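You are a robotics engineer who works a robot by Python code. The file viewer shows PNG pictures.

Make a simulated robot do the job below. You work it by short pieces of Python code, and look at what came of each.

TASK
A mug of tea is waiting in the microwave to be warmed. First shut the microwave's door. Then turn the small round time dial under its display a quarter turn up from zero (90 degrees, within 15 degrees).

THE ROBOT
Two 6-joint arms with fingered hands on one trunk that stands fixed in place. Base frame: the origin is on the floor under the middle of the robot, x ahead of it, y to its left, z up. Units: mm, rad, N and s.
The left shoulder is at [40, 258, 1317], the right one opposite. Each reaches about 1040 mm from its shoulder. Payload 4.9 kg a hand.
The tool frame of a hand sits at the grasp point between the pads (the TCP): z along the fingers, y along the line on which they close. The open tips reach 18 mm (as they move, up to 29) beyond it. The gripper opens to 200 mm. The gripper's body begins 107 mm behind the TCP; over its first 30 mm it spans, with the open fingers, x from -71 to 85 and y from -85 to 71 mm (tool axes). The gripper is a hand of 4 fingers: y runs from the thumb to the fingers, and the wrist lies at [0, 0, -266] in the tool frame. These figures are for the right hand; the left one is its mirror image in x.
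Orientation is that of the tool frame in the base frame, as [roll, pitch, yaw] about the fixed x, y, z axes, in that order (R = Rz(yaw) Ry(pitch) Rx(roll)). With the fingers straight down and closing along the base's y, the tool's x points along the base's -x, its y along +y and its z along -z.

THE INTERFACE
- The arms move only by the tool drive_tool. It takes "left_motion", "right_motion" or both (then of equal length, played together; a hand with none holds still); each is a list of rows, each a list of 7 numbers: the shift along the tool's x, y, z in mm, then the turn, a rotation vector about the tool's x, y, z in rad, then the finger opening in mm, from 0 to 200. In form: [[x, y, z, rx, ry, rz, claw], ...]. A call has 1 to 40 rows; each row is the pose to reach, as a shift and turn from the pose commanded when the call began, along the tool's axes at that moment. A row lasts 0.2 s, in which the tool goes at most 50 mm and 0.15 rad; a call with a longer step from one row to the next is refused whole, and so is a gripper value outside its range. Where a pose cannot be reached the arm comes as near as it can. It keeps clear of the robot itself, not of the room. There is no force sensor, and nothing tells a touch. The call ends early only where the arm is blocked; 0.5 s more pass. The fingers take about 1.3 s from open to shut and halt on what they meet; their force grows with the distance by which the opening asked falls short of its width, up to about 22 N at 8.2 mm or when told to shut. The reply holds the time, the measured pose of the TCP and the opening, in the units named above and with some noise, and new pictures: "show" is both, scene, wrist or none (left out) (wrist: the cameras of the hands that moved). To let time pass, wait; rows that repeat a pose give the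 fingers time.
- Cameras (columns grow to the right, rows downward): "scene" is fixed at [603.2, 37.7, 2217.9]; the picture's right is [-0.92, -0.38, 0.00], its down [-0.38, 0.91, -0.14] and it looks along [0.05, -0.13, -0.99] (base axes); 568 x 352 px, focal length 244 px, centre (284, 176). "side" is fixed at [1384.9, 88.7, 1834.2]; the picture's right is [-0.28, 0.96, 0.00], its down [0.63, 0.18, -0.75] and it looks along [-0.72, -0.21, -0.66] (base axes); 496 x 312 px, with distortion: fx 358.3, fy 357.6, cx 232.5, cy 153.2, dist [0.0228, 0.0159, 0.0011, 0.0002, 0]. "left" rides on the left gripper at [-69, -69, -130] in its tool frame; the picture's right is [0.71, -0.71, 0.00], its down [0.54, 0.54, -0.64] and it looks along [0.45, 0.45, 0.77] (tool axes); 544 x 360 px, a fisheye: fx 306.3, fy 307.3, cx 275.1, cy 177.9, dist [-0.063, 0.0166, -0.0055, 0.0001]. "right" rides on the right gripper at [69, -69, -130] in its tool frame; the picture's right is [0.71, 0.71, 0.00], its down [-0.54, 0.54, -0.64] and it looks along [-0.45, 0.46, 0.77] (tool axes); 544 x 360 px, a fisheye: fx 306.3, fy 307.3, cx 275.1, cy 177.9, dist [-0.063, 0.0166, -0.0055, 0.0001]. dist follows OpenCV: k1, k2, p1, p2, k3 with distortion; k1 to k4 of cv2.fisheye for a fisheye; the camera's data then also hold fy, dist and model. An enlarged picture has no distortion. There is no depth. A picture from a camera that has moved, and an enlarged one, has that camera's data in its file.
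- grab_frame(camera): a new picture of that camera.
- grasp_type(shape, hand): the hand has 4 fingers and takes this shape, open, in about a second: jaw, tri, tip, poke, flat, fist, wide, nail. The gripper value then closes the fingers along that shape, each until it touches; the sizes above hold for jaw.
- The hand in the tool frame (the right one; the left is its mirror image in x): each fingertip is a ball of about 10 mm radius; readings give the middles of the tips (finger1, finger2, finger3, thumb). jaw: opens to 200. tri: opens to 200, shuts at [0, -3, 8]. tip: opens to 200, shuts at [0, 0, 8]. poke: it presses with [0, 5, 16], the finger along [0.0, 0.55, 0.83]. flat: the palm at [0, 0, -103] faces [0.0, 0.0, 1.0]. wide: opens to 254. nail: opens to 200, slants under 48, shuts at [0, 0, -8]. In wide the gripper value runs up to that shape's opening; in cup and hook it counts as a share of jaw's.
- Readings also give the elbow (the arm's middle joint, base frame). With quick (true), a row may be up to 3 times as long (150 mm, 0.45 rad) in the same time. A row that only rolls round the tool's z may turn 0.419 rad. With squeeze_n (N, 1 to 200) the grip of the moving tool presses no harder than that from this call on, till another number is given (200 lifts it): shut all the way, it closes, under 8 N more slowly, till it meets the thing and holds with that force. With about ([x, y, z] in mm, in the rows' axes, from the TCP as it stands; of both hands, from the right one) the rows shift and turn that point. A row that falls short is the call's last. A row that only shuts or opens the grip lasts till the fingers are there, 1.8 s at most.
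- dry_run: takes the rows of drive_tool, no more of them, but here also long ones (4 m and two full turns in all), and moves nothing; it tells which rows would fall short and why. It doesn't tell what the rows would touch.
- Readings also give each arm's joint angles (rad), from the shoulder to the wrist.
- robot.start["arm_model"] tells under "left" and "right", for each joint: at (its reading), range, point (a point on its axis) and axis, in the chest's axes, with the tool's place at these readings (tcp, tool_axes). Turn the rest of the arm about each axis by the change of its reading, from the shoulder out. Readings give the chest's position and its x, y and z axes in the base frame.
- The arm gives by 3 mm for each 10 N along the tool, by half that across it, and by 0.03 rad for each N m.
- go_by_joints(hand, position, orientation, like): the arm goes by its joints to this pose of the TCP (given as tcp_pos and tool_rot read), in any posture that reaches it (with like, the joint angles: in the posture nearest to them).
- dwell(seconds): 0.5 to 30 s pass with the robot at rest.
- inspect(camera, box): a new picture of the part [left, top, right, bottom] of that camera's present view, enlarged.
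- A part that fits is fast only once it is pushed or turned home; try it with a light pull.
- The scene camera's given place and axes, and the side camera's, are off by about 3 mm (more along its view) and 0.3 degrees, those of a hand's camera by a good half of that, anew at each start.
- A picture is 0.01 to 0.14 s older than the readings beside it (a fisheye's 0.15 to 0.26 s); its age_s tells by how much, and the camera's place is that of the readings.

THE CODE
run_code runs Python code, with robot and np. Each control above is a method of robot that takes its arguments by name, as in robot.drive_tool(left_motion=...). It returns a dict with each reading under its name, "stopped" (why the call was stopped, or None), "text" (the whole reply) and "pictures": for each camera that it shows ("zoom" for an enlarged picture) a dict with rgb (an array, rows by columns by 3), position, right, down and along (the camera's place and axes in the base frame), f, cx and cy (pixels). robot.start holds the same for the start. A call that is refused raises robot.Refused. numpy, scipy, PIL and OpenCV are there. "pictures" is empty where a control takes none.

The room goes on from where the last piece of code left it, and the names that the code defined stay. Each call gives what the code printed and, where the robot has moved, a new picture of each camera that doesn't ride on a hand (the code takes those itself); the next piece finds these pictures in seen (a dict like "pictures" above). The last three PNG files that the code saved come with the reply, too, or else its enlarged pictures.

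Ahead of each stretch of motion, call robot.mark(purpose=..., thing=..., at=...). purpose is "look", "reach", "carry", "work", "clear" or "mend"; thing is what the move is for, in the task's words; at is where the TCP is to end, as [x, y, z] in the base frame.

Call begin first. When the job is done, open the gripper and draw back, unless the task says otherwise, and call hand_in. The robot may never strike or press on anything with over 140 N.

Request:
begin()

```text
The code runs in /workdir/runs/start0.
clock: 0.0
left_tcp_pos: [443.4, 405.7, 1200.4]
left_tool_rot: [-3.141, -0.001, -3.141]
left_finger_gap: 199.6
left_shape: jaw
left_fingertips: [[-109.6, 0.1, 7.6], [0.1, 109.9, 8.6], [109.9, 0.3, 7.5], [0.0, -109.3, 8.3]]
left_joint angles: [-0.024, 2.395, 0.0, 2.054, -1.222, 1.419, -1.63]
left_elbow: [80.7, 512.6, 1589.1]
right_tcp_pos: [429.5, -488.4, 1280.9]
right_tool_rot: [3.141, 0.0, 2.617]
right_finger_gap: 200.1
right_shape: jaw
right_fingertips: [[108.8, -0.2, 8.9], [-0.3, 109.5, 8.5], [-109.0, -0.3, 8.1], [0.1, -110.1, 8.3]]
right_joint angles: [0.166, 2.185, 0.0, 1.885, -1.539, 1.885, 1.747]
right_elbow: [38.7, -561.2, 1535.2]
chest position: [-0.2, 0.5, 1317.4]
chest axes: [[1.0, 0.0, 0.0], [0.0, 1.0, 0.0], [0.0, 0.0, 1.0]]
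at 0 s; pictures: scene, side
```

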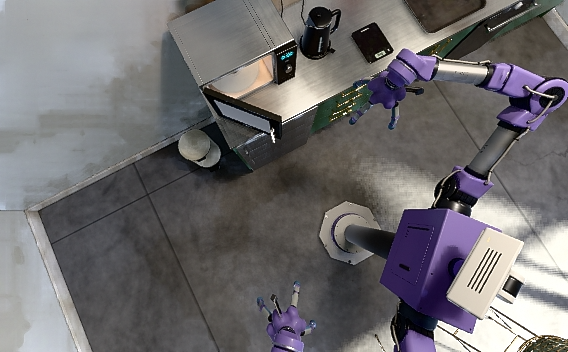

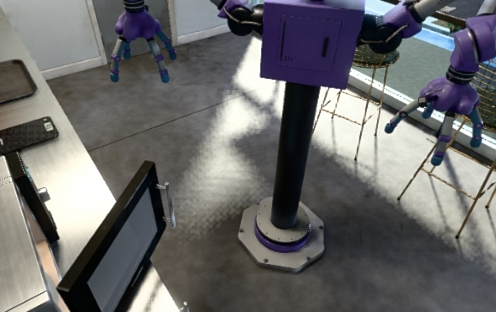

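```python
import numpy as np, json
from PIL import Image
print(robot.start.keys())
print(robot.start['text'])
print(robot.start['arm_model'])
for k,v in robot.start['pictures'].items():
    print(k,{a:b for a,b in v.items() if a!='rgb'})
r=robot.inspect(camera='scene',box=[160,0,340,160])
z1=r['pictures']['zoom']; print({a:b for a,b in z1.items() if a!='rgb'}, z1['rgb'].shape)
r=robot.inspect(camera='scene',box=[255,30,315,100])
z2=r['pictures']['zoom']; print({a:b for a,b in z2.items() if a!='rgb'}, z2['rgb'].shape)
r=robot.inspect(camera='side',box=[0,130,200,312])
z3=r['pictures']['zoom']; print({a:b for a,b in z3.items() if a!='rgb'}, z3['rgb'].shape)
```

```text
dict_keys(['stopped', 'text', 'clock', 'left_tcp_pos', 'left_tool_rot', 'left_finger_gap', 'left_shape', 'left_fingertips', 'left_joint angles', 'left_elbow', 'right_tcp_pos', 'right_tool_rot', 'right_finger_gap', 'right_shape', 'right_fingertips', 'right_joint angles', 'right_elbow', 'chest position', 'chest axes', 'pictures', 'arm_model'])
clock: 0.0
left_tcp_pos: [443.4, 405.7, 1200.4]
left_tool_rot: [-3.141, -0.001, -3.141]
left_finger_gap: 199.6
left_shape: jaw
left_fingertips: [[-109.6, 0.1, 7.6], [0.1, 109.9, 8.6], [109.9, 0.3, 7.5], [0.0, -109.3, 8.3]]
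left_joint angles: [-0.024, 2.395, 0.0, 2.054, -1.222, 1.419, -1.63]
left_elbow: [80.7, 512.6, 1589.1]
right_tcp_pos: [429.5, -488.4, 1280.9]
right_tool_rot: [3.141, 0.0, 2.617]
right_finger_gap: 200.1
right_shape: jaw
right_fingertips: [[108.8, -0.2, 8.9], [-0.3, 109.5, 8.5], [-109.0, -0.3, 8.1], [0.1, -110.1, 8.3]]
right_joint angles: [0.166, 2.185, 0.0, 1.885, -1.539, 1.885, 1.747]
right_elbow: [38.7, -561.2, 1535.2]
chest position: [-0.2, 0.5, 1317.4]
chest axes: [[1.0, 0.0, 0.0], [0.0, 1.0, 0.0], [0.0, 0.0, 1.0]]
{'left': {'at': [-0.02443, 2.39494, 0.0, 2.05443, -1.22243, 1.41983, -1.63084], 'range': [[-1.15192, 2.96706], [-0.40143, 2.56563], [0.0, 0.0], [0.03491, 2.51327], [-2.86234, 2.86234], [-2.86234, 2.86234], [-3.00197, 3.00197]], 'point': [[40.0, 181.6, 0.0], [40.0, 258.1, 0.0], [42.0, 334.1, 82.1], [79.5, 511.6, 273.0], [206.8, 491.0, 247.7], [444.0, 405.6, 149.5], [444.0, 405.6, 94.5]], 'axis': [[0.0, -1.0, 0.0], [0.9997, 0.0, -0.0245], [0.0, 0.0, 0.0], [-0.0166, 0.7339, -0.679], [-0.8766, 0.3159, 0.3629], [-0.052, 0.8643, 0.5002], [-0.0001, -0.0001, 1.0]], 'slides': [False, False, False, False, False, False, False], 'tcp': [444.0, 405.6, -116.2], 'tool_axes': [[-1.0, -0.0001, -0.0001], [-0.0001, 1.0, 0.0001], [0.0001, 0.0001, -1.0]]}, 'right': {'at': [0.16528, 2.18533, 0.0, 1.88426, -1.54008, 1.88443, 1.74725], 'range': [[-1.15192, 2.96706], [-0.40143, 2.56563], [0.0, 0.0], [0.03491, 2.51327], [-2.86234, 2.86234], [-2.86234, 2.86234], [-3.00197, 3.00197]], 'point': [[40.0, -181.7, 0.0], [40.0, -258.1, 0.0], [29.4, -349.6, 63.7], [36.9, -563.0, 217.6], [167.1, -556.4, 234.6], [428.9, -488.3, 229.5], [428.9, -488.3, 174.5]], 'axis': [[0.0, -1.0, 0.0], [-0.9864, 0.0, -0.1646], [0.0, 0.0, 0.0], [-0.1345, 0.5766, 0.8059], [0.9676, 0.2519, -0.0188], [0.2953, 0.814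, -0.5001], [0.0001, 0.0, -1.0]], 'slides': [False, False, False, False, False, False, False], 'tcp': [428.9, -488.3, -36.2], 'tool_axes': [[-0.8656, 0.5008, -0.0001], [0.5008, 0.8656, 0.0], [0.0001, 0.0, -1.0]]}}
scene {'position': array([ 603.2,   37.7, 2217.9]), 'right': array([-0.9242, -0.3819,  0.    ]), 'down': array([-0.378 ,  0.9148, -0.1423]), 'along': array([ 0.0543, -0.1315, -0.9898]), 'f': 244.3, 'cx': 284.0, 'cy': 176.0, 'age_s': 0.104}
right {'position': array([ 334.9, -512.7, 1410.6]), 'right': array([-2.587e-01,  9.660e-01,  2.000e-04]), 'down': array([0.74  , 0.1981, 0.6427]), 'along': array([ 0.6209,  0.1664, -0.7661]), 'f': 306.3, 'cx': 275.1, 'cy': 177.9, 'fy': 307.3, 'dist': array([-0.063 ,  0.0166, -0.0055,  0.0001]), 'model': 'fisheye', 'age_s': 0.187}
left {'position': array([ 513.3,  335.1, 1330.4]), 'right': array([-0.7066, -0.7076, -0.0008]), 'down': array([-0.5423,  0.5407,  0.6431]), 'along': array([-0.4547,  0.4548, -0.7657]), 'f': 306.3, 'cx': 275.1, 'cy': 177.9, 'fy': 307.3, 'dist': array([-0.063 ,  0.0166, -0.0055,  0.0001]), 'model': 'fisheye', 'age_s': 0.187}
side {'position': array([1384.9,   88.7, 1834.2]), 'right': array([-0.2812,  0.9597,  0.    ]), 'down': array([ 0.6296,  0.1845, -0.7547]), 'along': array([-0.7242, -0.2122, -0.6561]), 'f': 358.3, 'cx': 232.5, 'cy': 153.2, 'fy': 357.6, 'dist': array([0.0228, 0.0159, 0.0011, 0.0002, 0.    ]), 'model': 'radial', 'age_s': 0.055}
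{'position': array([ 603.2,   37.7, 2217.9]), 'right': array([-0.9242, -0.3819,  0.    ]), 'down': array([-0.378 ,  0.9148, -0.1423]), 'along': array([ 0.0543, -0.1315, -0.9898]), 'f': 537.4, 'cx': 358.8, 'cy': 387.2, 'age_s': 0.104} (352, 568, 3)
{'position': array([ 603.2,   37.7, 2217.9]), 'right': array([-0.9242, -0.3819,  0.    ]), 'down': array([-0.378 ,  0.9148, -0.1423]), 'along': array([ 0.0543, -0.1315, -0.9898]), 'f': 1228.4, 'cx': 279.0, 'cy': 734.2, 'age_s': 0.104} (352, 568, 3)
{'position': array([1384.9,   88.7, 1834.2]), 'right': array([-0.2812,  0.9597,  0.    ]), 'down': array([ 0.6296,  0.1845, -0.7547]), 'along': array([-0.7242, -0.2122, -0.6561]), 'f': 615.7, 'cx': 448.5, 'cy': 39.9, 'age_s': 0.055} (312, 496, 3)
at 0 s; pictures: 002_zoom.png, 003_zoom.png, 004_zoom.png
```

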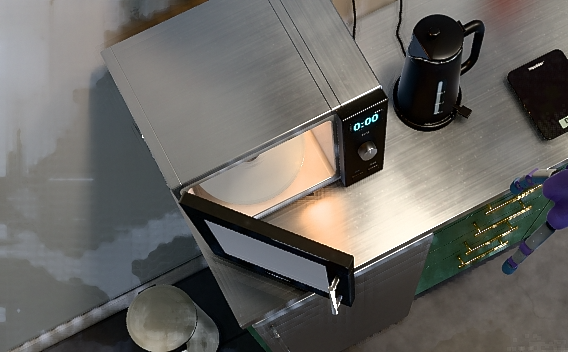

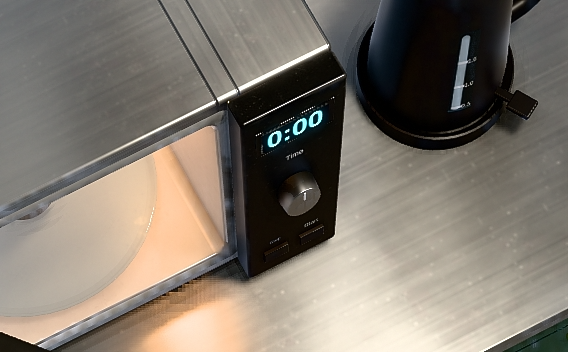

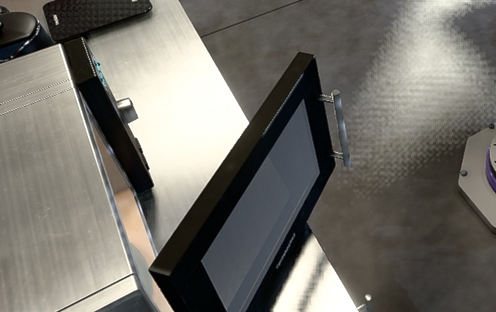

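```python
def save(p,name,s=2):
    im=Image.fromarray(p['rgb']); im=im.resize((int(im.width*s),int(im.height*s)),Image.LANCZOS); im.save(name)
def info(p): print({a:(np.round(b,4) if not isinstance(b,str) else b) for a,b in p.items() if a!='rgb'})
R0=robot.grab_frame(camera='right')['pictures']['right']; save(R0,'a.png')
L0=robot.grab_frame(camera='left')['pictures']['left']; save(L0,'b.png')
z4=robot.inspect(camera='scene',box=[275,55,299,81])['pictures']['zoom']; info(z4); save(z4,'c.png')
```

```text
{'position': array([ 603.2,   37.7, 2217.9]), 'right': array([-0.9242, -0.3819,  0.    ]), 'down': array([-0.378 ,  0.9148, -0.1423]), 'along': array([ 0.0543, -0.1315, -0.9898]), 'f': np.float64(3307.3), 'cx': np.float64(243.4), 'cy': np.float64(1638.2), 'age_s': np.float64(0.104)}
at 0 s; pictures: a.png, b.png, c.png
```

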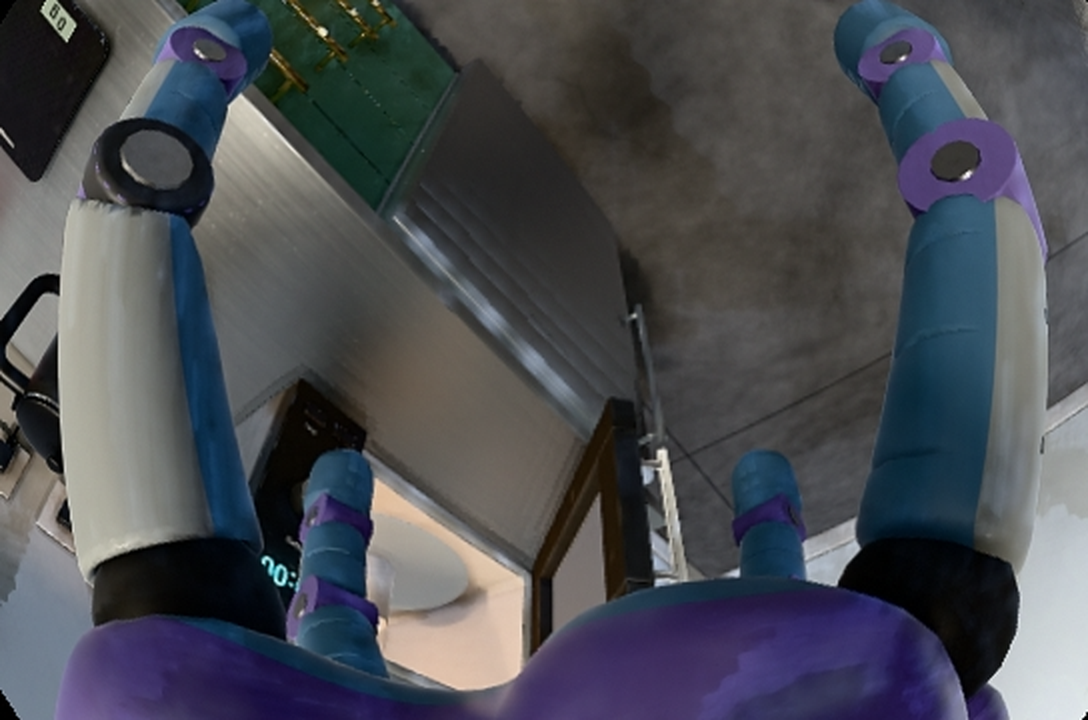

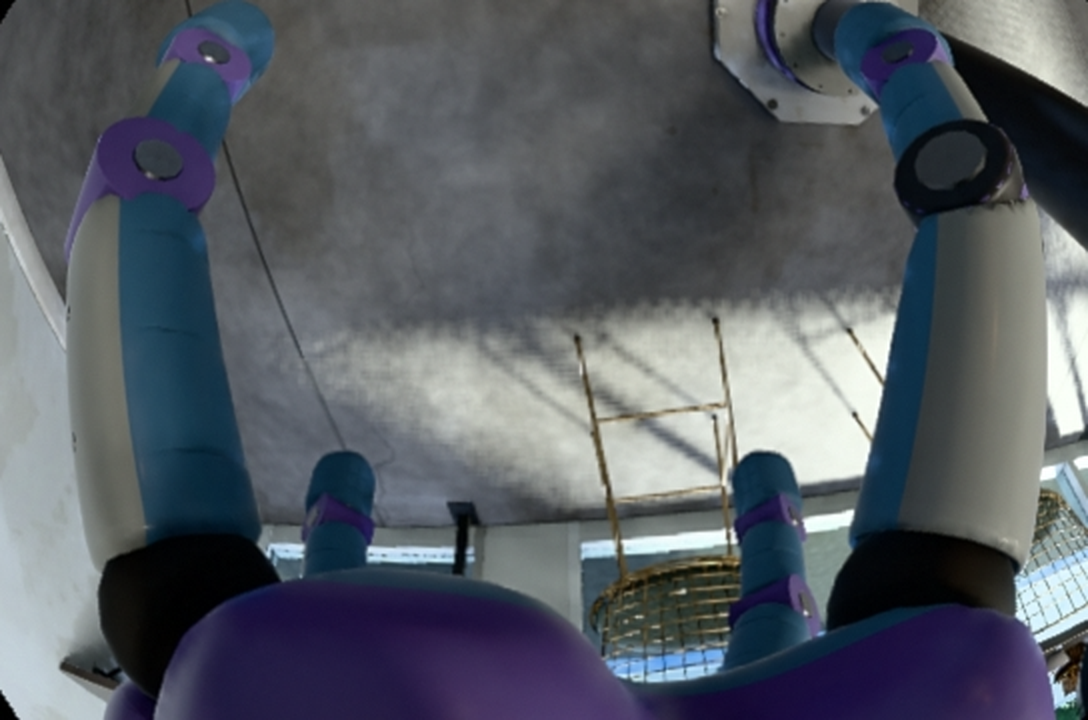

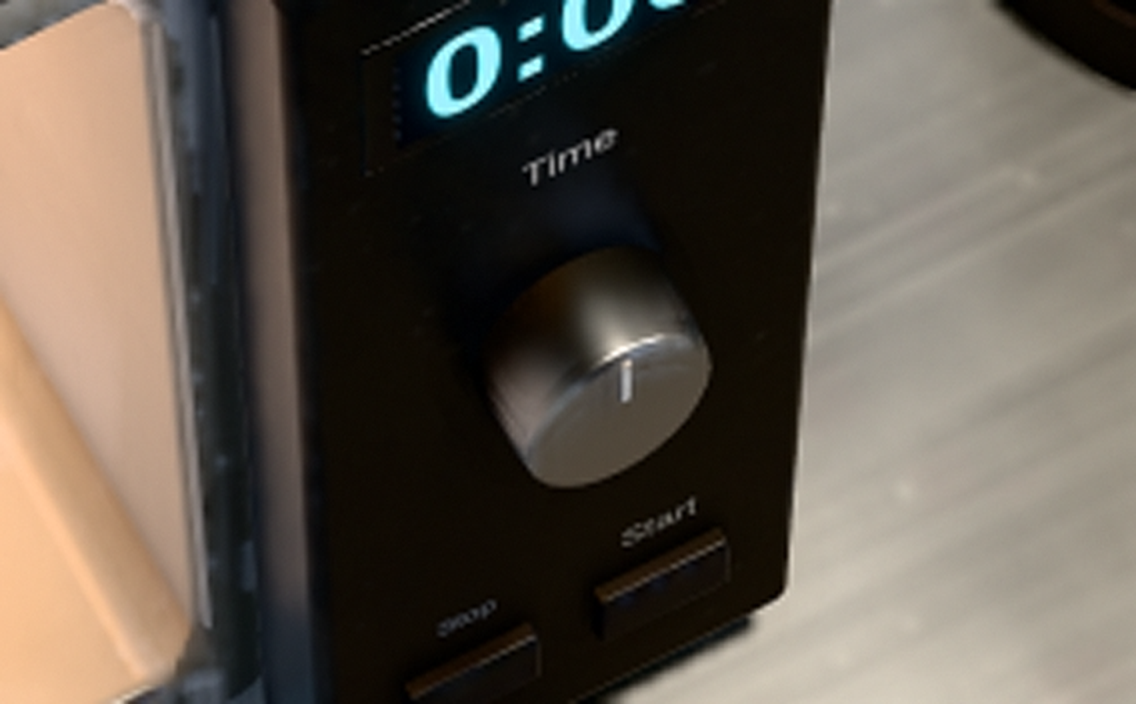

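```python
import cv2
from PIL import ImageDraw
def zoom(cam,box):
    return robot.inspect(camera=cam,box=box)['pictures']['zoom']
def saveg(p,name,s=2,g=0.6,pts=None):
    a=(255*(p['rgb']/255.)**g).astype(np.uint8)
    im=Image.fromarray(a); im=im.resize((int(im.width*s),int(im.height*s)),Image.LANCZOS)
    if pts is not None:
        d=ImageDraw.Draw(im)
        for P in pts:
            u,v=proj(p,P); u=(u+0.5)*s-0.5; v=(v+0.5)*s-0.5
            d.ellipse([u-2,v-2,u+2,v+2],outline=(255,0,0))
    im.save(name)
def ray(p,u,v):
    x=(u-p['cx'])/p['f']; y=(v-p['cy'])/p.get('fy',p['f'])
    if p.get('model')=='fisheye':
        x,y=cv2.fisheye.undistortPoints(np.array([[[x,y]]],float),np.eye(3),np.array(p['dist'],float))[0,0]
    elif p.get('model')=='radial':
        x,y=cv2.undistortPoints(np.array([[[x,y]]],float),np.eye(3),np.array(p['dist'],float))[0,0]
    d=x*p['right']+y*p['down']+p['along']
    return np.array(p['position'],float), d/np.linalg.norm(d)
def ray2(p,u,v,s=2): return ray(p,(u+0.5)/s-0.5,(v+0.5)/s-0.5)
def proj(p,P):
    q=np.array(P,float)-p['position']; c=np.array([q@p['right'],q@p['down'],q@p['along']])
    x,y=c[:2]/c[2]
    if p.get('model')=='fisheye':
        r=np.hypot(c[0],c[1]); th=np.arctan2(r,c[2]); k=p['dist']
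        td=th*(1+k[0]*th**2+k[1]*th**4+k[2]*th**6+k[3]*th**8); x,y=c[:2]/r*td
    elif p.get('model')=='radial':
        x,y=cv2.projectPoints(c[None],np.zeros(3),np.zeros(3),np.eye(3),np.array(p['dist'],float))[0][0,0]
    return p['cx']+p['f']*x, p['cy']+p.get('fy',p['f'])*y
def tri(*rays):
    A=np.zeros((3,3));b=np.zeros(3)
    for o,d in rays:
        M=np.eye(3)-np.outer(d,d);A+=M;b+=M@o
    P=np.linalg.solve(A,b)
    return P,[round(float(np.linalg.norm(np.cross(P-o,d))),1) for o,d in rays]
def hit(r,n,c):
    o,d=r; n=np.array(n,float); return o+d*(c-n@o)/(n@d)
A1=zoom('scene',[195,75,295,150]); saveg(A1,'a.png')
A2=zoom('side',[0,145,100,255]); saveg(A2,'b.png')
A3=zoom('side',[50,150,190,312]); saveg(A3,'c.png')
```

```text
at 0 s; pictures: a.png, b.png, c.png
```

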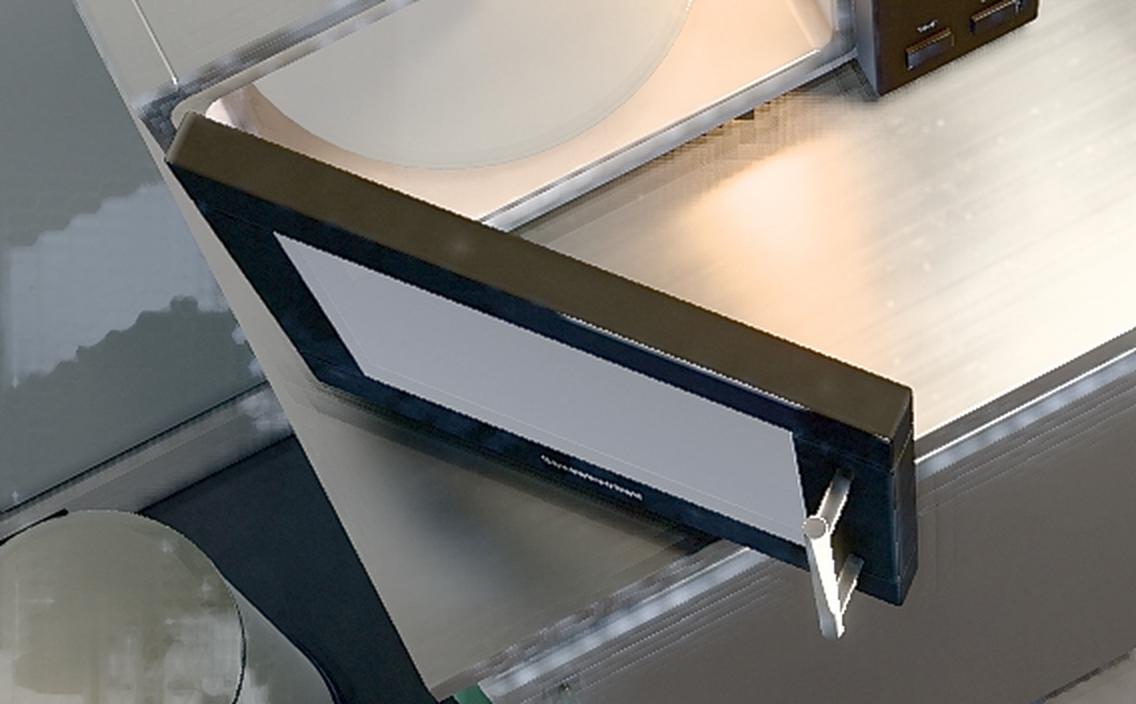

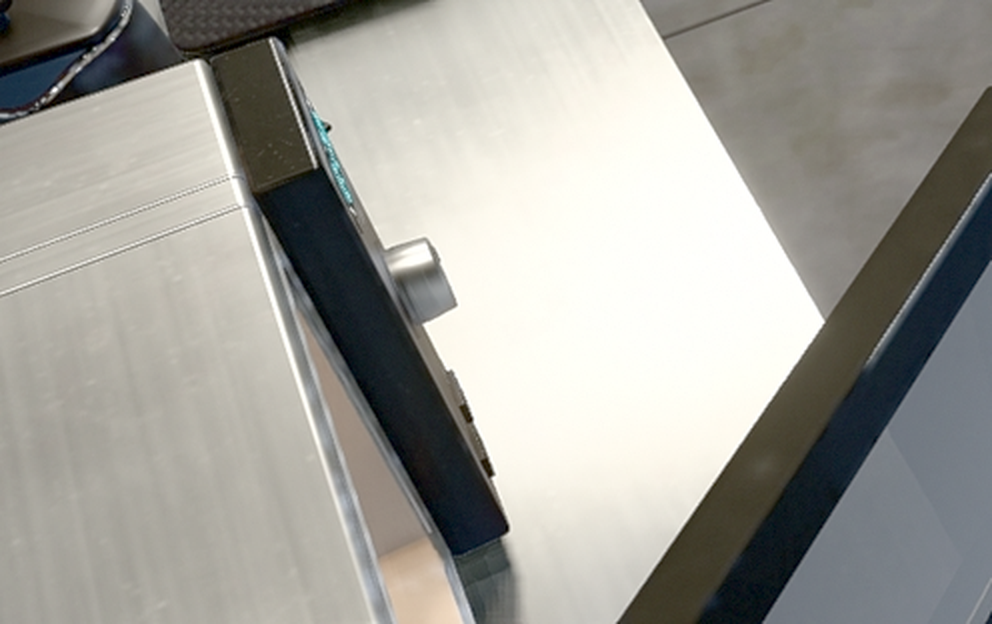

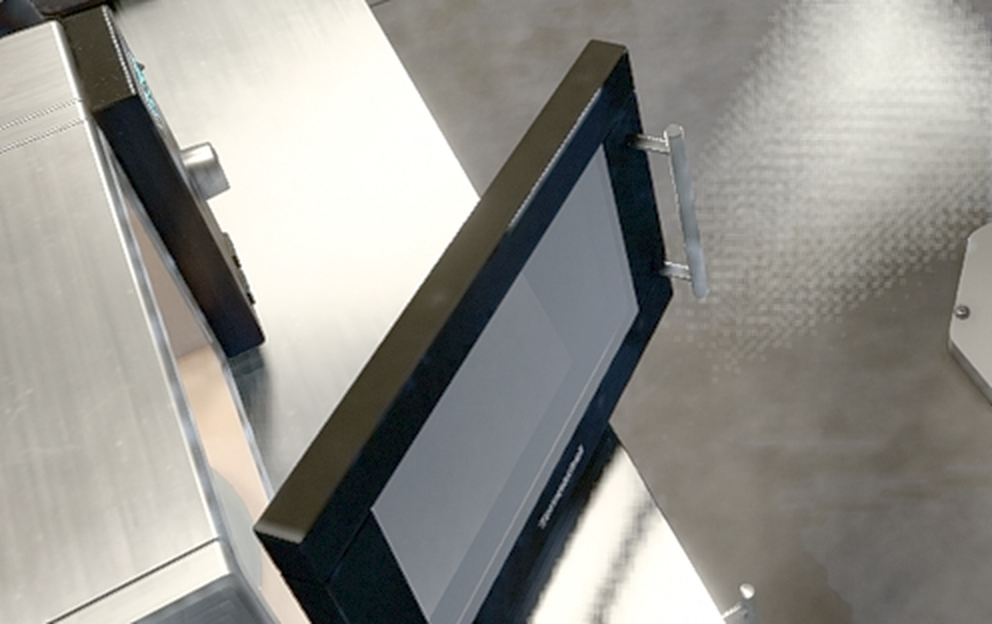

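```python
A4=zoom('scene',[262,35,308,90]); saveg(A4,'a.png')
np.set_printoptions(precision=1,suppress=True)
pts={
'door top free inner':tri(ray2(A1,911,387),ray2(A3,591,40)),
'door top free outer':tri(ray2(A1,890,443),ray2(A3,628,46)),
'door top hinge inner':tri(ray2(A1,189,111),ray2(A3,254,529)),
'door top hinge outer':tri(ray2(A1,165,160),ray2(A3,299,543)),
'door bottom free outer':tri(ray2(A1,900,605),ray2(A3,673,295)),
'handle top':tri(ray2(A1,815,527),ray2(A3,674,130)),
'handle bot':tri(ray2(A1,833,633),ray2(A3,701,292)),
'win top hinge':tri(ray2(A1,274,232),ray2(A3,371,509)),
'win top free':tri(ray2(A1,792,432),ray2(A3,603,146)),
'panel bot left':tri(ray2(A1,880,96),ray2(A2,509,532)),
}
for k,v in pts.items(): print(k,v)
```

```text
door top free inner (array([ 770.1, -336.8, 1193.5]), [2.6, 2.6])
door top free outer (array([ 768.9, -308.5, 1193.7]), [1.9, 1.9])
door top hinge inner (array([1142.6, -334.4, 1189.1]), [2.4, 2.4])
door top hinge outer (array([1142.7, -307.8, 1189.3]), [2.0, 2.0])
door bottom free outer (array([ 770. , -311.8,  918.7]), [3.0, 3.0])
handle top (array([ 793.6, -270.3, 1146.9]), [2.9, 2.9])
handle bot (array([ 792.8, -270.6,  965.7]), [2.0, 2.0])
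win top hinge (array([1099.3, -308.4, 1146.9]), [2.0, 2.0])
win top free (array([ 822.2, -309.8, 1148.3]), [2.9, 2.9])
panel bot left (array([ 903.1, -601.7,  918.5]), [2.0, 2.0])
at 0 s; pictures: a.png
```

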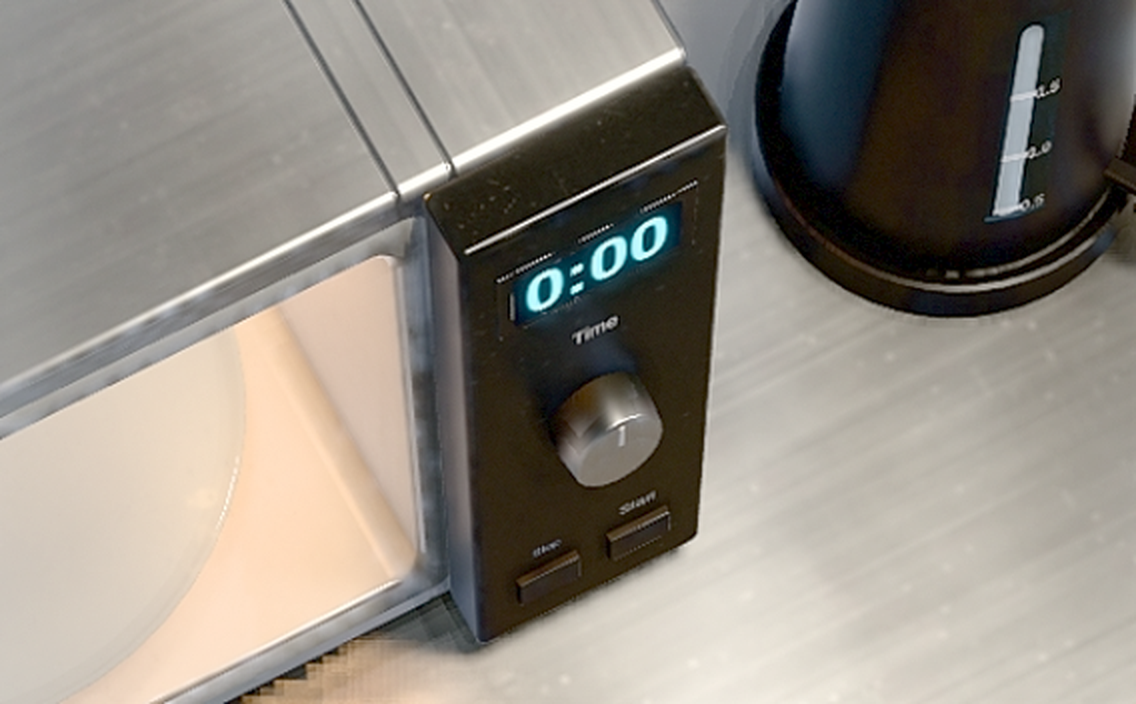

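```python
pts2={
'panel top left front':tri(ray2(A4,464,255),ray2(A2,317,170)),
'panel top right front':tri(ray2(A4,726,126),ray2(A2,278,38)),
'panel top left back':tri(ray2(A4,424,196),ray2(A2,255,195)),
'panel top right back':tri(ray2(A4,686,62),ray2(A2,212,57)),
'panel bot left front':tri(ray2(A4,481,644),ray2(A2,509,532)),
'dial face':tri(ray2(A4,620,449),ray2(A2,443,272)),
'body top seam1':tri(ray2(A4,450,165),ray2(A2,236,177)),
'body top right':tri(ray2(A4,682,50),ray2(A2,203,60)),
}
for k,v in pts2.items(): print(k,v)
for z in (1190,1195,1200):
    print(z,[hit(ray2(A4,*uv),[0,0,1],z) for uv in [(464,255),(726,126),(682,50),(0,390)]], hit(ray2(A1,135,110),[0,0,1],z))
# counter edge
for z in (900,905,910):
    print(z,[hit(ray2(A1,*uv),[0,0,1],z) for uv in [(432,697),(1136,326)]],[hit(ray2(A3,*uv),[0,0,1],z) for uv in [(370,0),(722,615)]])
A5=zoom('side',[25,175,65,215]); saveg(A5,'a.png')
A6=zoom('scene',[200,0,420,140]); saveg(A6,'b.png')
```

```text
panel top left front (array([ 903. , -602.2, 1190.5]), [1.3, 1.3])
panel top right front (array([ 834.3, -681.6, 1193.5]), [2.2, 2.2])
panel top left back (array([ 924.7, -617.1, 1191.4]), [1.6, 1.6])
panel top right back (array([ 856.7, -698.4, 1195.8]), [1.7, 1.7])
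panel bot left front (array([ 903.1, -601.3,  918.5]), [1.7, 1.7])
dial face (array([ 850.5, -627.9, 1061.2]), [2.4, 2.4])
body top seam1 (array([ 919.8, -629.9, 1194.5]), [1.5, 1.5])
body top right (array([ 859.6, -701.7, 1195.7]), [2.1, 2.1])
1190 [array([ 903.8, -604. , 1190. ]), array([ 836.1, -686.6, 1190. ]), array([ 862.1, -708.4, 1190. ]), array([1036. , -492.9, 1190. ])] [1167.4 -327.2 1190. ]
1195 [array([ 902.3, -600.8, 1195. ]), array([ 835., -683., 1195.]), array([ 860.8, -704.7, 1195. ]), array([1033.9, -490.3, 1195. ])] [1164.7 -325.4 1195. ]
1200 [array([ 900.9, -597.7, 1200. ]), array([ 833.8, -679.5, 1200. ]), array([ 859.6, -701.1, 1200. ]), array([1031.8, -487.7, 1200. ])] [1162.  -323.6 1200. ]
900 [array([1006.7, -162.7,  900. ]), array([ 708.1, -535.1,  900. ])] [array([ 497.3, -776.2,  900. ]), array([ 997.3, -172.1,  900. ])]
905 [array([1005.2, -162. ,  905. ]), array([ 707.7, -532.9,  905. ])] [array([ 502.1, -771.6,  905. ]), array([ 999.4, -170.7,  905. ])]
910 [array([1003.7, -161.2,  910. ]), array([ 707.3, -530.8,  910. ])] [array([ 506.8, -766.9,  910. ]), array([1001.5, -169.3,  910. ])]
at 0 s; pictures: a.png, b.png
```

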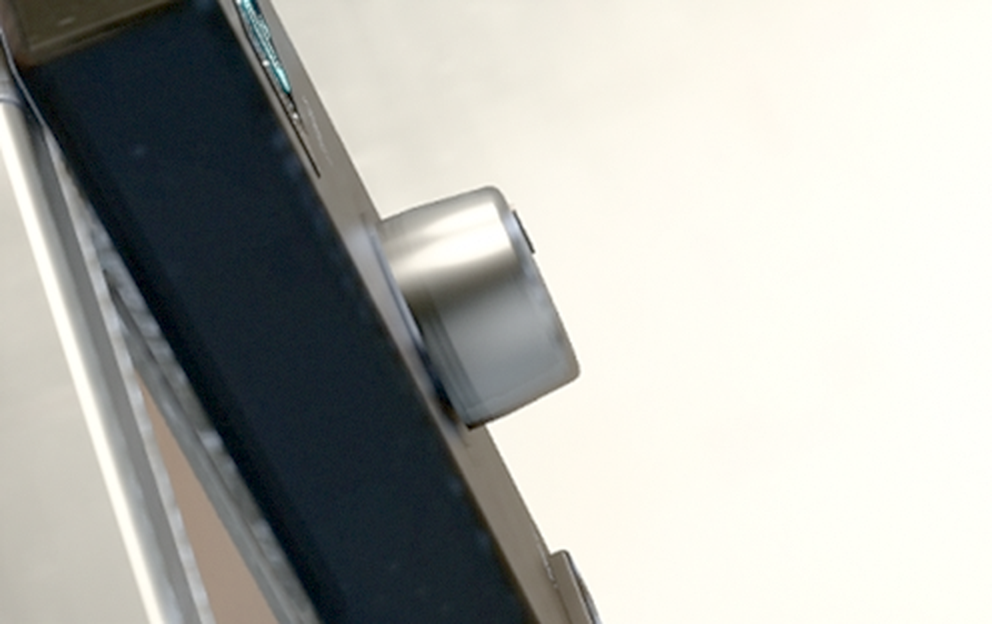

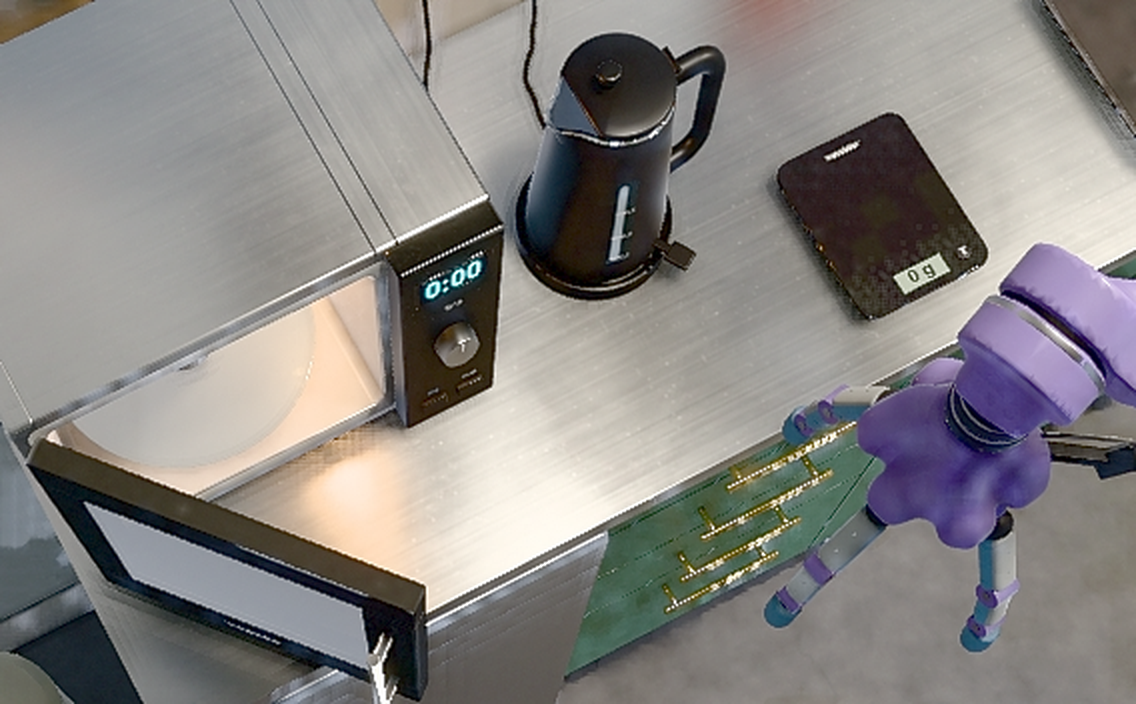

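```python
from scipy.spatial.transform import Rotation as Rot, Slerp
from scipy.optimize import least_squares
np.set_printoptions(precision=2,suppress=True,linewidth=160)
am=robot.start['arm_model']['right']
q0=np.array(am['at']); PT=np.array(am['point'])+[0,0,1317.]; AX=np.array(am['axis']); RG=np.array(am['range'])
P0=np.array(am['tcp'])+[0,0,1317.]
Rm0=Rot.from_euler('xyz',[np.pi,0,2.617]).as_matrix()
def fk(q):
    R=np.eye(3);t=np.zeros(3);js=[]
    for i in range(7):
        js.append(R@PT[i]+t)
        if i==2: continue
        Ri=Rot.from_rotvec(AX[i]/np.linalg.norm(AX[i])*(q[i]-q0[i])).as_matrix()
        t=t+R@(PT[i]-Ri@PT[i]); R=R@Ri
    return R@P0+t,R@Rm0,js
def ik(P,R,qi):
    idx=[0,1,3,4,5,6]
    def f(x):
        q=np.zeros(7);q[idx]=x;p,r,_=fk(q)
        return np.r_[p-P,300*Rot.from_matrix(r@R.T).as_rotvec()]
    s=least_squares(f,np.array(qi)[idx],method='lm'); q=np.zeros(7);q[idx]=s.x
    return q,np.linalg.norm(s.fun)
ang=np.radians(50.9); U=np.array([np.cos(ang),np.sin(ang),0]); N=np.array([-np.sin(ang),np.cos(ang),0]); Z=np.array([0,0,1.])
H=np.array([1142.7,-307.8,0]); D=np.array([850.5,-627.9,1061.2])
def ori(yaw,pitch=0,roll=0):
    # degrees; pitch>0 fingers down; roll 0: hand camera on top, >0 clockwise seen from behind
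    y,p=np.radians([yaw,pitch]); z=np.array([np.cos(y)*np.cos(p),np.sin(y)*np.cos(p),-np.sin(p)])
    up=Z-z*(Z@z); up/=np.linalg.norm(up); rt=np.cross(z,up)
    x=(up+rt)/np.sqrt(2); yv=np.cross(z,x)
    return np.c_[x,yv,z]@Rot.from_rotvec([0,0,np.radians(roll)]).as_matrix()
R=ori(-39.1); print(R@np.array([69,-69,-130]))
def door(a):  # a: degrees open -> direction along the door from hinge, outward normal
    t=np.radians(230.9-a); e=np.array([np.cos(t),np.sin(t),0]); n=np.array([np.sin(t),-np.cos(t),0]); return e,n
print(door(0),door(51),N)
for name,P,R in [('pre',np.array([868,-255,1120.]),ori(-60,15)),('end',H+door(0)[0]*275+N*18+Z*1120,ori(-39.1,10)),('dial',D,ori(-39.1)),('dial90',D,ori(-39.1,0,90))]:
    sols=[]
    rng=np.random.default_rng(0)
    for k in range(25):
        qi=q0 if k==0 else rng.uniform(RG[:,0],RG[:,1])
        q,e=ik(P,R,qi); q=(q+np.pi)%(2*np.pi)-np.pi
        if e<1 and np.all(q>=RG[:,0]-1e-6) and np.all(q<=RG[:,1]+1e-6) and not any(np.abs(q-s).max()<0.01 for s in sols): sols.append(q)
    print(name,P)
    for s in sols: print('  ',s,fk(s)[2][3])
print('kettle',hit(ray2(A6,595,218),Z,915),hit(ray2(A6,595,297),Z,907),hit(ray2(A6,690,262),Z,930))
```

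```text
[-100.89   81.99   97.58]
(array([-0.63, -0.78,  0.  ]), array([-0.78,  0.63,  0.  ])) (array([-1.,  0.,  0.]), array([0., 1., 0.])) [-0.78  0.63  0.  ]
pre [ 868. -255. 1120.]
   [ 1.01 -0.33  0.    0.71  1.22  1.62  0.07] [ 355.85 -137.45 1155.74]
   [ 1.01 -0.33  0.    0.71 -0.95 -1.62 -2.11] [ 355.85 -137.49 1155.71]
end [ 955.3  -509.86 1120.  ]
   [ 0.93  0.13  0.    0.82 -0.75 -0.8  -2.68] [ 357.12 -306.57 1123.59]
   [0.93 0.13 0.   0.82 1.97 0.8  0.04] [ 357.14 -306.5  1123.6 ]
dial [ 850.5 -627.9 1061.2]
   [0.56 0.36 0.   1.13 1.95 0.63 0.36] [ 252.07 -389.76 1037.69]
   [ 0.56  0.36  0.    1.13 -0.87 -0.63 -2.46] [ 252.05 -389.83 1037.71]
dial90 [ 850.5 -627.9 1061.2]
   [0.56 0.36 0.   1.13 1.95 0.63 1.93] [ 252.07 -389.76 1037.69]
   [ 0.56  0.36  0.    1.13 -0.87 -0.63 -0.89] [ 252.05 -389.83 1037.71]
kettle [ 805.04 -929.68  915.  ] [ 769.68 -842.27  907.  ] [ 682.28 -908.69  930.  ]
at 0 s; pictures: none, as the robot has not moved
```

```python
def boxdist(P,o,e1,e2,r1,r2,rz):
    P=np.atleast_2d(P); a=(P-o)@e1; b=(P-o)@e2; z=P[:,2]
    f=lambda v,r: np.maximum(np.maximum(r[0]-v,v-r[1]),0)
    return np.sqrt(f(a,r1)**2+f(b,r2)**2+f(z,rz)**2)
def hand_spheres(P,R,gap):
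    S=[];rt=10+gap/2
    for d in [(1,0),(0,1),(-1,0),(0,-1)]:
        d=np.array(d)
        for s in np.linspace(0,1,9):
            r=rt+(60-rt)*s; S.append([*(d*r),8-108*s,10+5*s])
    S+= [[0,0,-140,75],[69,-69,-135,25],[0,0,-210,50],[0,0,-266,60]]
    S=np.array(S); return P+S[:,:3]@R.T,S[:,3]
def clear(q,gap,a=51):
    P,R,js=fk(q); C,r=hand_spheres(P,R,gap)
    arm=np.array([js[3]+(js[5]-js[3])*s for s in np.linspace(0,1,8)])
    C=np.r_[C,arm]; r=np.r_[r,np.full(8,60)]
    e,n=door(a)
    return dict(door=(boxdist(C,H,e,n,(0,374),(-27,0),(918,1192))-r).min(),
      handle=(boxdist(C,H,e,n,(343,356),(0,45),(963,1149))-r).min(),
      mw=(boxdist(C,H,-U,N,(0,487),(-400,-26),(905,1196))-r).min(),
      panel=(boxdist(C,H,-U,N,(379,487),(-30,0),(918,1196))-r).min(),
      counter=(boxdist(C,H,-U,N,(-10,2500),(-450,200),(0,908))-r).min(),
      kettle=(boxdist(C,np.array([805,-930,0]),-U,N,(-95,170),(-95,95),(905,1190))-r).min())
def jl(qa,qb,gap=200,verbose=False):
    Pa=fk(qa)[0];Pb=fk(qb)[0];dev=0;cl=1e9;zmin=1e9;L=0;Pp=Pa
    for s in np.linspace(0,1,21):
        q=qa+(qb-qa)*s;P,R,js=fk(q);t=np.clip((P-Pa)@(Pb-Pa)/((Pb-Pa)@(Pb-Pa)),0,1)
        dev=max(dev,np.linalg.norm(P-Pa-t*(Pb-Pa)));c=clear(q,gap);cl=min(cl,min(c.values()));zmin=min(zmin,P[2]);L+=np.linalg.norm(P-Pp);Pp=P
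        if verbose: print(round(s,2),P,R[:,2],js[3],{k:int(v) for k,v in c.items()})
    return dict(dev=int(dev),clear=int(cl),zmin=int(zmin),L=int(L))
seed=np.array([0.8,0,0,1.5,1.2,1.7,0.3])
for P,yaw,pit in [((868,-255,1120),-60,15),((800,-220,1250),-55,35),((700,-230,1260),-50,40),((620,-260,1250),-50,45),((560,-300,1250),-50,50),((520,-330,1230),-50,55),((600,-260,1200),-50,45),((650,-260,1280),-40,30),((560,-330,1280),-40,30)]:
    q,e=ik(np.array(P,float),ori(yaw,pit),seed)
    print(P,yaw,pit,q,round(e,1),jl(q0,q))
```

```text
(868, -255, 1120) -60 15 [ 1.01 -0.33  0.    0.71  1.22  1.62  0.07] 0.0 {'dev': 267, 'clear': -75, 'zmin': 1119, 'L': 1164}
(800, -220, 1250) -55 35 [ 1.05 -0.4   0.    1.18  1.34  2.06 -0.69] 0.0 {'dev': 270, 'clear': 13, 'zmin': 1250, 'L': 1229}
(700, -230, 1260) -50 40 [ 0.86 -0.51  0.    1.65  1.2   2.21 -1.11] 0.0 {'dev': 264, 'clear': 44, 'zmin': 1260, 'L': 1132}
(620, -260, 1250) -50 45 [ 0.75 -0.56  0.    1.92  1.04  2.37 -1.4 ] 0.0 {'dev': 275, 'clear': 116, 'zmin': 1249, 'L': 1076}
(560, -300, 1250) -50 50 [ 0.75 -0.46  0.    2.1   0.72  2.82 -1.93] 0.0 {'dev': 291, 'clear': 138, 'zmin': 1249, 'L': 1039}
(520, -330, 1230) -50 55 [ 0.67 -0.43  0.    2.23  0.41  3.14 -2.31] 19.7 {'dev': 295, 'clear': 156, 'zmin': 1225, 'L': 994}
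(600, -260, 1200) -50 45 [ 0.58 -0.66  0.    2.02  1.14  2.14 -1.25] 0.0 {'dev': 268, 'clear': 93, 'zmin': 1200, 'L': 1066}
(650, -260, 1280) -40 30 [ 0.63 -0.68  0.    2.01  1.37  1.77 -1.2 ] 0.0 {'dev': 278, 'clear': 94, 'zmin': 1264, 'L': 1086}
(560, -330, 1280) -40 30 [ 0.55 -0.67  0.    2.33  1.4   1.85 -1.48] 0.0 {'dev': 311, 'clear': 182, 'zmin': 1259, 'L': 1079}
at 0 s; pictures: none, as the robot has not moved
```

```python
import time
def jl2(qa,qb,gap=200,n=11):
    Pa=fk(qa)[0];Pb=fk(qb)[0];dev=0;cl=1e9;zmin=1e9;L=0;Pp=Pa;Rp=fk(qa)[1];A=0
    for s in np.linspace(0,1,n):
        q=qa+(qb-qa)*s;P,R,js=fk(q);t=np.clip((P-Pa)@(Pb-Pa)/((Pb-Pa)@(Pb-Pa)),0,1)
        dev=max(dev,np.linalg.norm(P-Pa-t*(Pb-Pa)));zmin=min(zmin,P[2]);L+=np.linalg.norm(P-Pp);Pp=P
        A+=Rot.from_matrix(R@Rp.T).magnitude();Rp=R
    return dev,zmin,L,A
Ppre=np.array([868,-250,1130.]);Rpre=ori(-58,15)
rng=np.random.default_rng(1);res=[];t0=time.time()
while time.time()-t0<25:
    q=np.array([rng.uniform(0.3,1.4),rng.uniform(-0.33,1.0),0,rng.uniform(0.9,2.2),rng.uniform(-1.5,2.2),rng.uniform(0.8,2.6),rng.uniform(-1,2)])
    P,R,js=fk(q)
    if P[2]<1150 or P[2]>1450 or P[0]>850 or P[0]<400: continue
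    if min(clear(q,200).values())<90: continue
    dev,zmin,L,A=jl2(q0,q,n=7)
    if dev>190 or zmin<min(P[2],P0[2])-45: continue
    L2=np.linalg.norm(P-Ppre);A2=Rot.from_matrix(R@Rpre.T).magnitude()
    res.append((L+L2+150*(A+A2),q,P,R[:,2],dev,L,A,L2,A2))
res.sort(key=lambda x:x[0])
print(len(res))
for r in res[:15]: print(int(r[0]),r[1],r[2],r[3],np.array(r[4:]))
```

```text
1017
1199 [ 0.43  0.98  0.    1.34 -1.45  1.76  0.53] [ 626.93 -428.59 1183.05] [ 0.36  0.91 -0.2 ] [ 30.1  239.2    1.66 304.67   2.71]
1202 [ 0.4   0.92  0.    1.31 -1.38  1.75  1.77] [ 627.92 -413.87 1167.72] [ 0.34  0.93 -0.09] [ 29.51 250.28   1.53 293.11   2.87]
1216 [ 0.49  0.98  0.    1.29 -1.27  1.72  1.58] [ 636.33 -440.79 1250.54] [ 0.39  0.92 -0.  ] [ 20.64 219.97   1.57 323.42   2.91]
1223 [ 0.45  0.94  0.    1.6  -1.47  1.93  1.27] [ 546.48 -317.46 1238.84] [ 0.07  0.98 -0.21] [ 27.99 221.38   1.47 346.08   2.91]
1236 [ 0.6   0.97  0.    1.23 -1.49  2.17  1.42] [ 574.52 -436.4  1274.95] [ 0.13  0.99 -0.05] [ 27.9  167.59   1.54 376.68   3.07]
1238 [ 0.3   1.    0.    1.27 -1.38  2.28  1.39] [ 511.08 -430.92 1177.11] [0.01 1.   0.05] [  9.93 146.07   1.62 402.92   2.98]
1243 [ 0.47  0.79  0.    1.23 -0.94  1.85  1.49] [ 605.89 -410.22 1287.41] [0.15 0.86 0.48] [  7.72 196.01   2.08 345.18   2.6 ]
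1243 [ 0.46  0.86  0.    1.06 -1.45  2.52  1.62] [ 527.35 -455.08 1207.71] [-0.04  0.95  0.3 ] [ 19.28 135.74   1.93 405.14   2.76]
1243 [ 0.54  0.92  0.    1.31 -1.14  1.47  1.75] [ 679.54 -433.35 1301.93] [0.49 0.86 0.15] [ 13.69 259.61   1.75 314.15   2.72]
1249 [ 0.32  0.95  0.    1.47 -1.17  1.08 -0.4 ] [ 709.85 -427.8  1200.64] [ 0.69  0.72 -0.02] [  6.85 299.35   2.46 248.22   2.22]
1251 [ 0.49  0.79  0.    1.11 -1.41  1.91  1.23] [ 642.75 -418.35 1156.02] [0.31 0.95 0.09] [ 48.57 281.83   1.66 282.41   2.92]
1263 [ 0.67  0.92  0.    1.39 -1.45  1.96  1.81] [ 591.31 -373.04 1333.95] [ 0.16  0.98 -0.06] [ 23.75 213.46   1.54 365.09   3.03]
1264 [ 0.58  0.93  0.    1.11 -1.39  2.06  1.12] [ 609.11 -466.04 1251.84] [0.25 0.97 0.08] [ 37.22 202.81   1.67 358.53   3.01]
1266 [ 0.43  0.8   0.    1.25 -1.41  2.23  1.  ] [ 550.81 -376.58 1193.94] [-0.02  0.98  0.19] [ 20.79 193.13   1.82 347.45   3.02]
1272 [ 0.36  0.88  0.    1.09 -0.96  1.73  1.09] [ 637.86 -490.46 1184.42] [0.45 0.83 0.33] [ 32.11 242.52   1.93 337.26   2.69]
at 0 s; pictures: none, as the robot has not moved
```

```python
from scipy.optimize import minimize
idx=[0,1,3,4,5,6]
def cost(x,w=250):
    q=np.zeros(7);q[idx]=x
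    P,R,js=fk(q)
    dev,zmin,L,A=jl2(q0,q,n=7)
    L2=np.linalg.norm(P-Ppre);A2=Rot.from_matrix(R@Rpre.T).magnitude()
    c=min(min(clear(q0+(q-q0)*s,200).values()) for s in (0.6,0.8,1))
    pen=max(0,90-c)+max(0,dev-170)+max(0,min(P[2],P0[2])-40-zmin)+1000*max(0,q[1]-1.0)+1000*max(0,-0.3-q[1])+1000*max(0,abs(q[5])-2.65)
    return L+L2+w*(A+A2)+10*pen
for x0 in ([0.8,0.6,1.4,0.8,2.2,-0.5],[0.6,0.9,1.4,-0.5,0.8,0.5],[0.6,0.6,1.4,-1,-0.8,-1.5]):
    t0=time.time()
    s=minimize(cost,x0,method='Nelder-Mead',options=dict(maxfev=700,initial_simplex=np.array([x0]+[np.array(x0)+0.3*e for e in np.eye(6)])))
    q=np.zeros(7);q[idx]=s.x;P,R,js=fk(q)
    print(int(s.fun),q,P,R[:,2],np.array(jl2(q0,q)),np.linalg.norm(P-Ppre),Rot.from_matrix(R@Rpre.T).magnitude(),time.time()-t0)
```

```text
1234 [ 0.55  1.    0.    2.01 -3.09  2.57  0.9 ] [ 553.6  -459.46 1178.08] [ 0.38 -0.02 -0.92] [  64.07 1177.14  221.34    0.7 ] 380.83022650596524 1.8383432376070088 5.249584197998047
1584 [ 0.24  1.    0.    1.72 -1.44  0.95  2.93] [ 691.57 -371.38 1180.09] [ 0.71  0.67 -0.21] [  27.98 1180.09  311.37    1.81] 219.9354275442257 2.4071590522280966 5.853047847747803
2025 [ 0.43  0.49  0.    1.63 -1.41 -0.24 -1.63] [ 795.19 -482.9  1326.87] [ 0.84 -0.17  0.52] [  44.95 1256.39  399.25    4.06] 313.53279018859996 1.224726469080928 6.278327941894531
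at 0 s; pictures: none, as the robot has not moved
```

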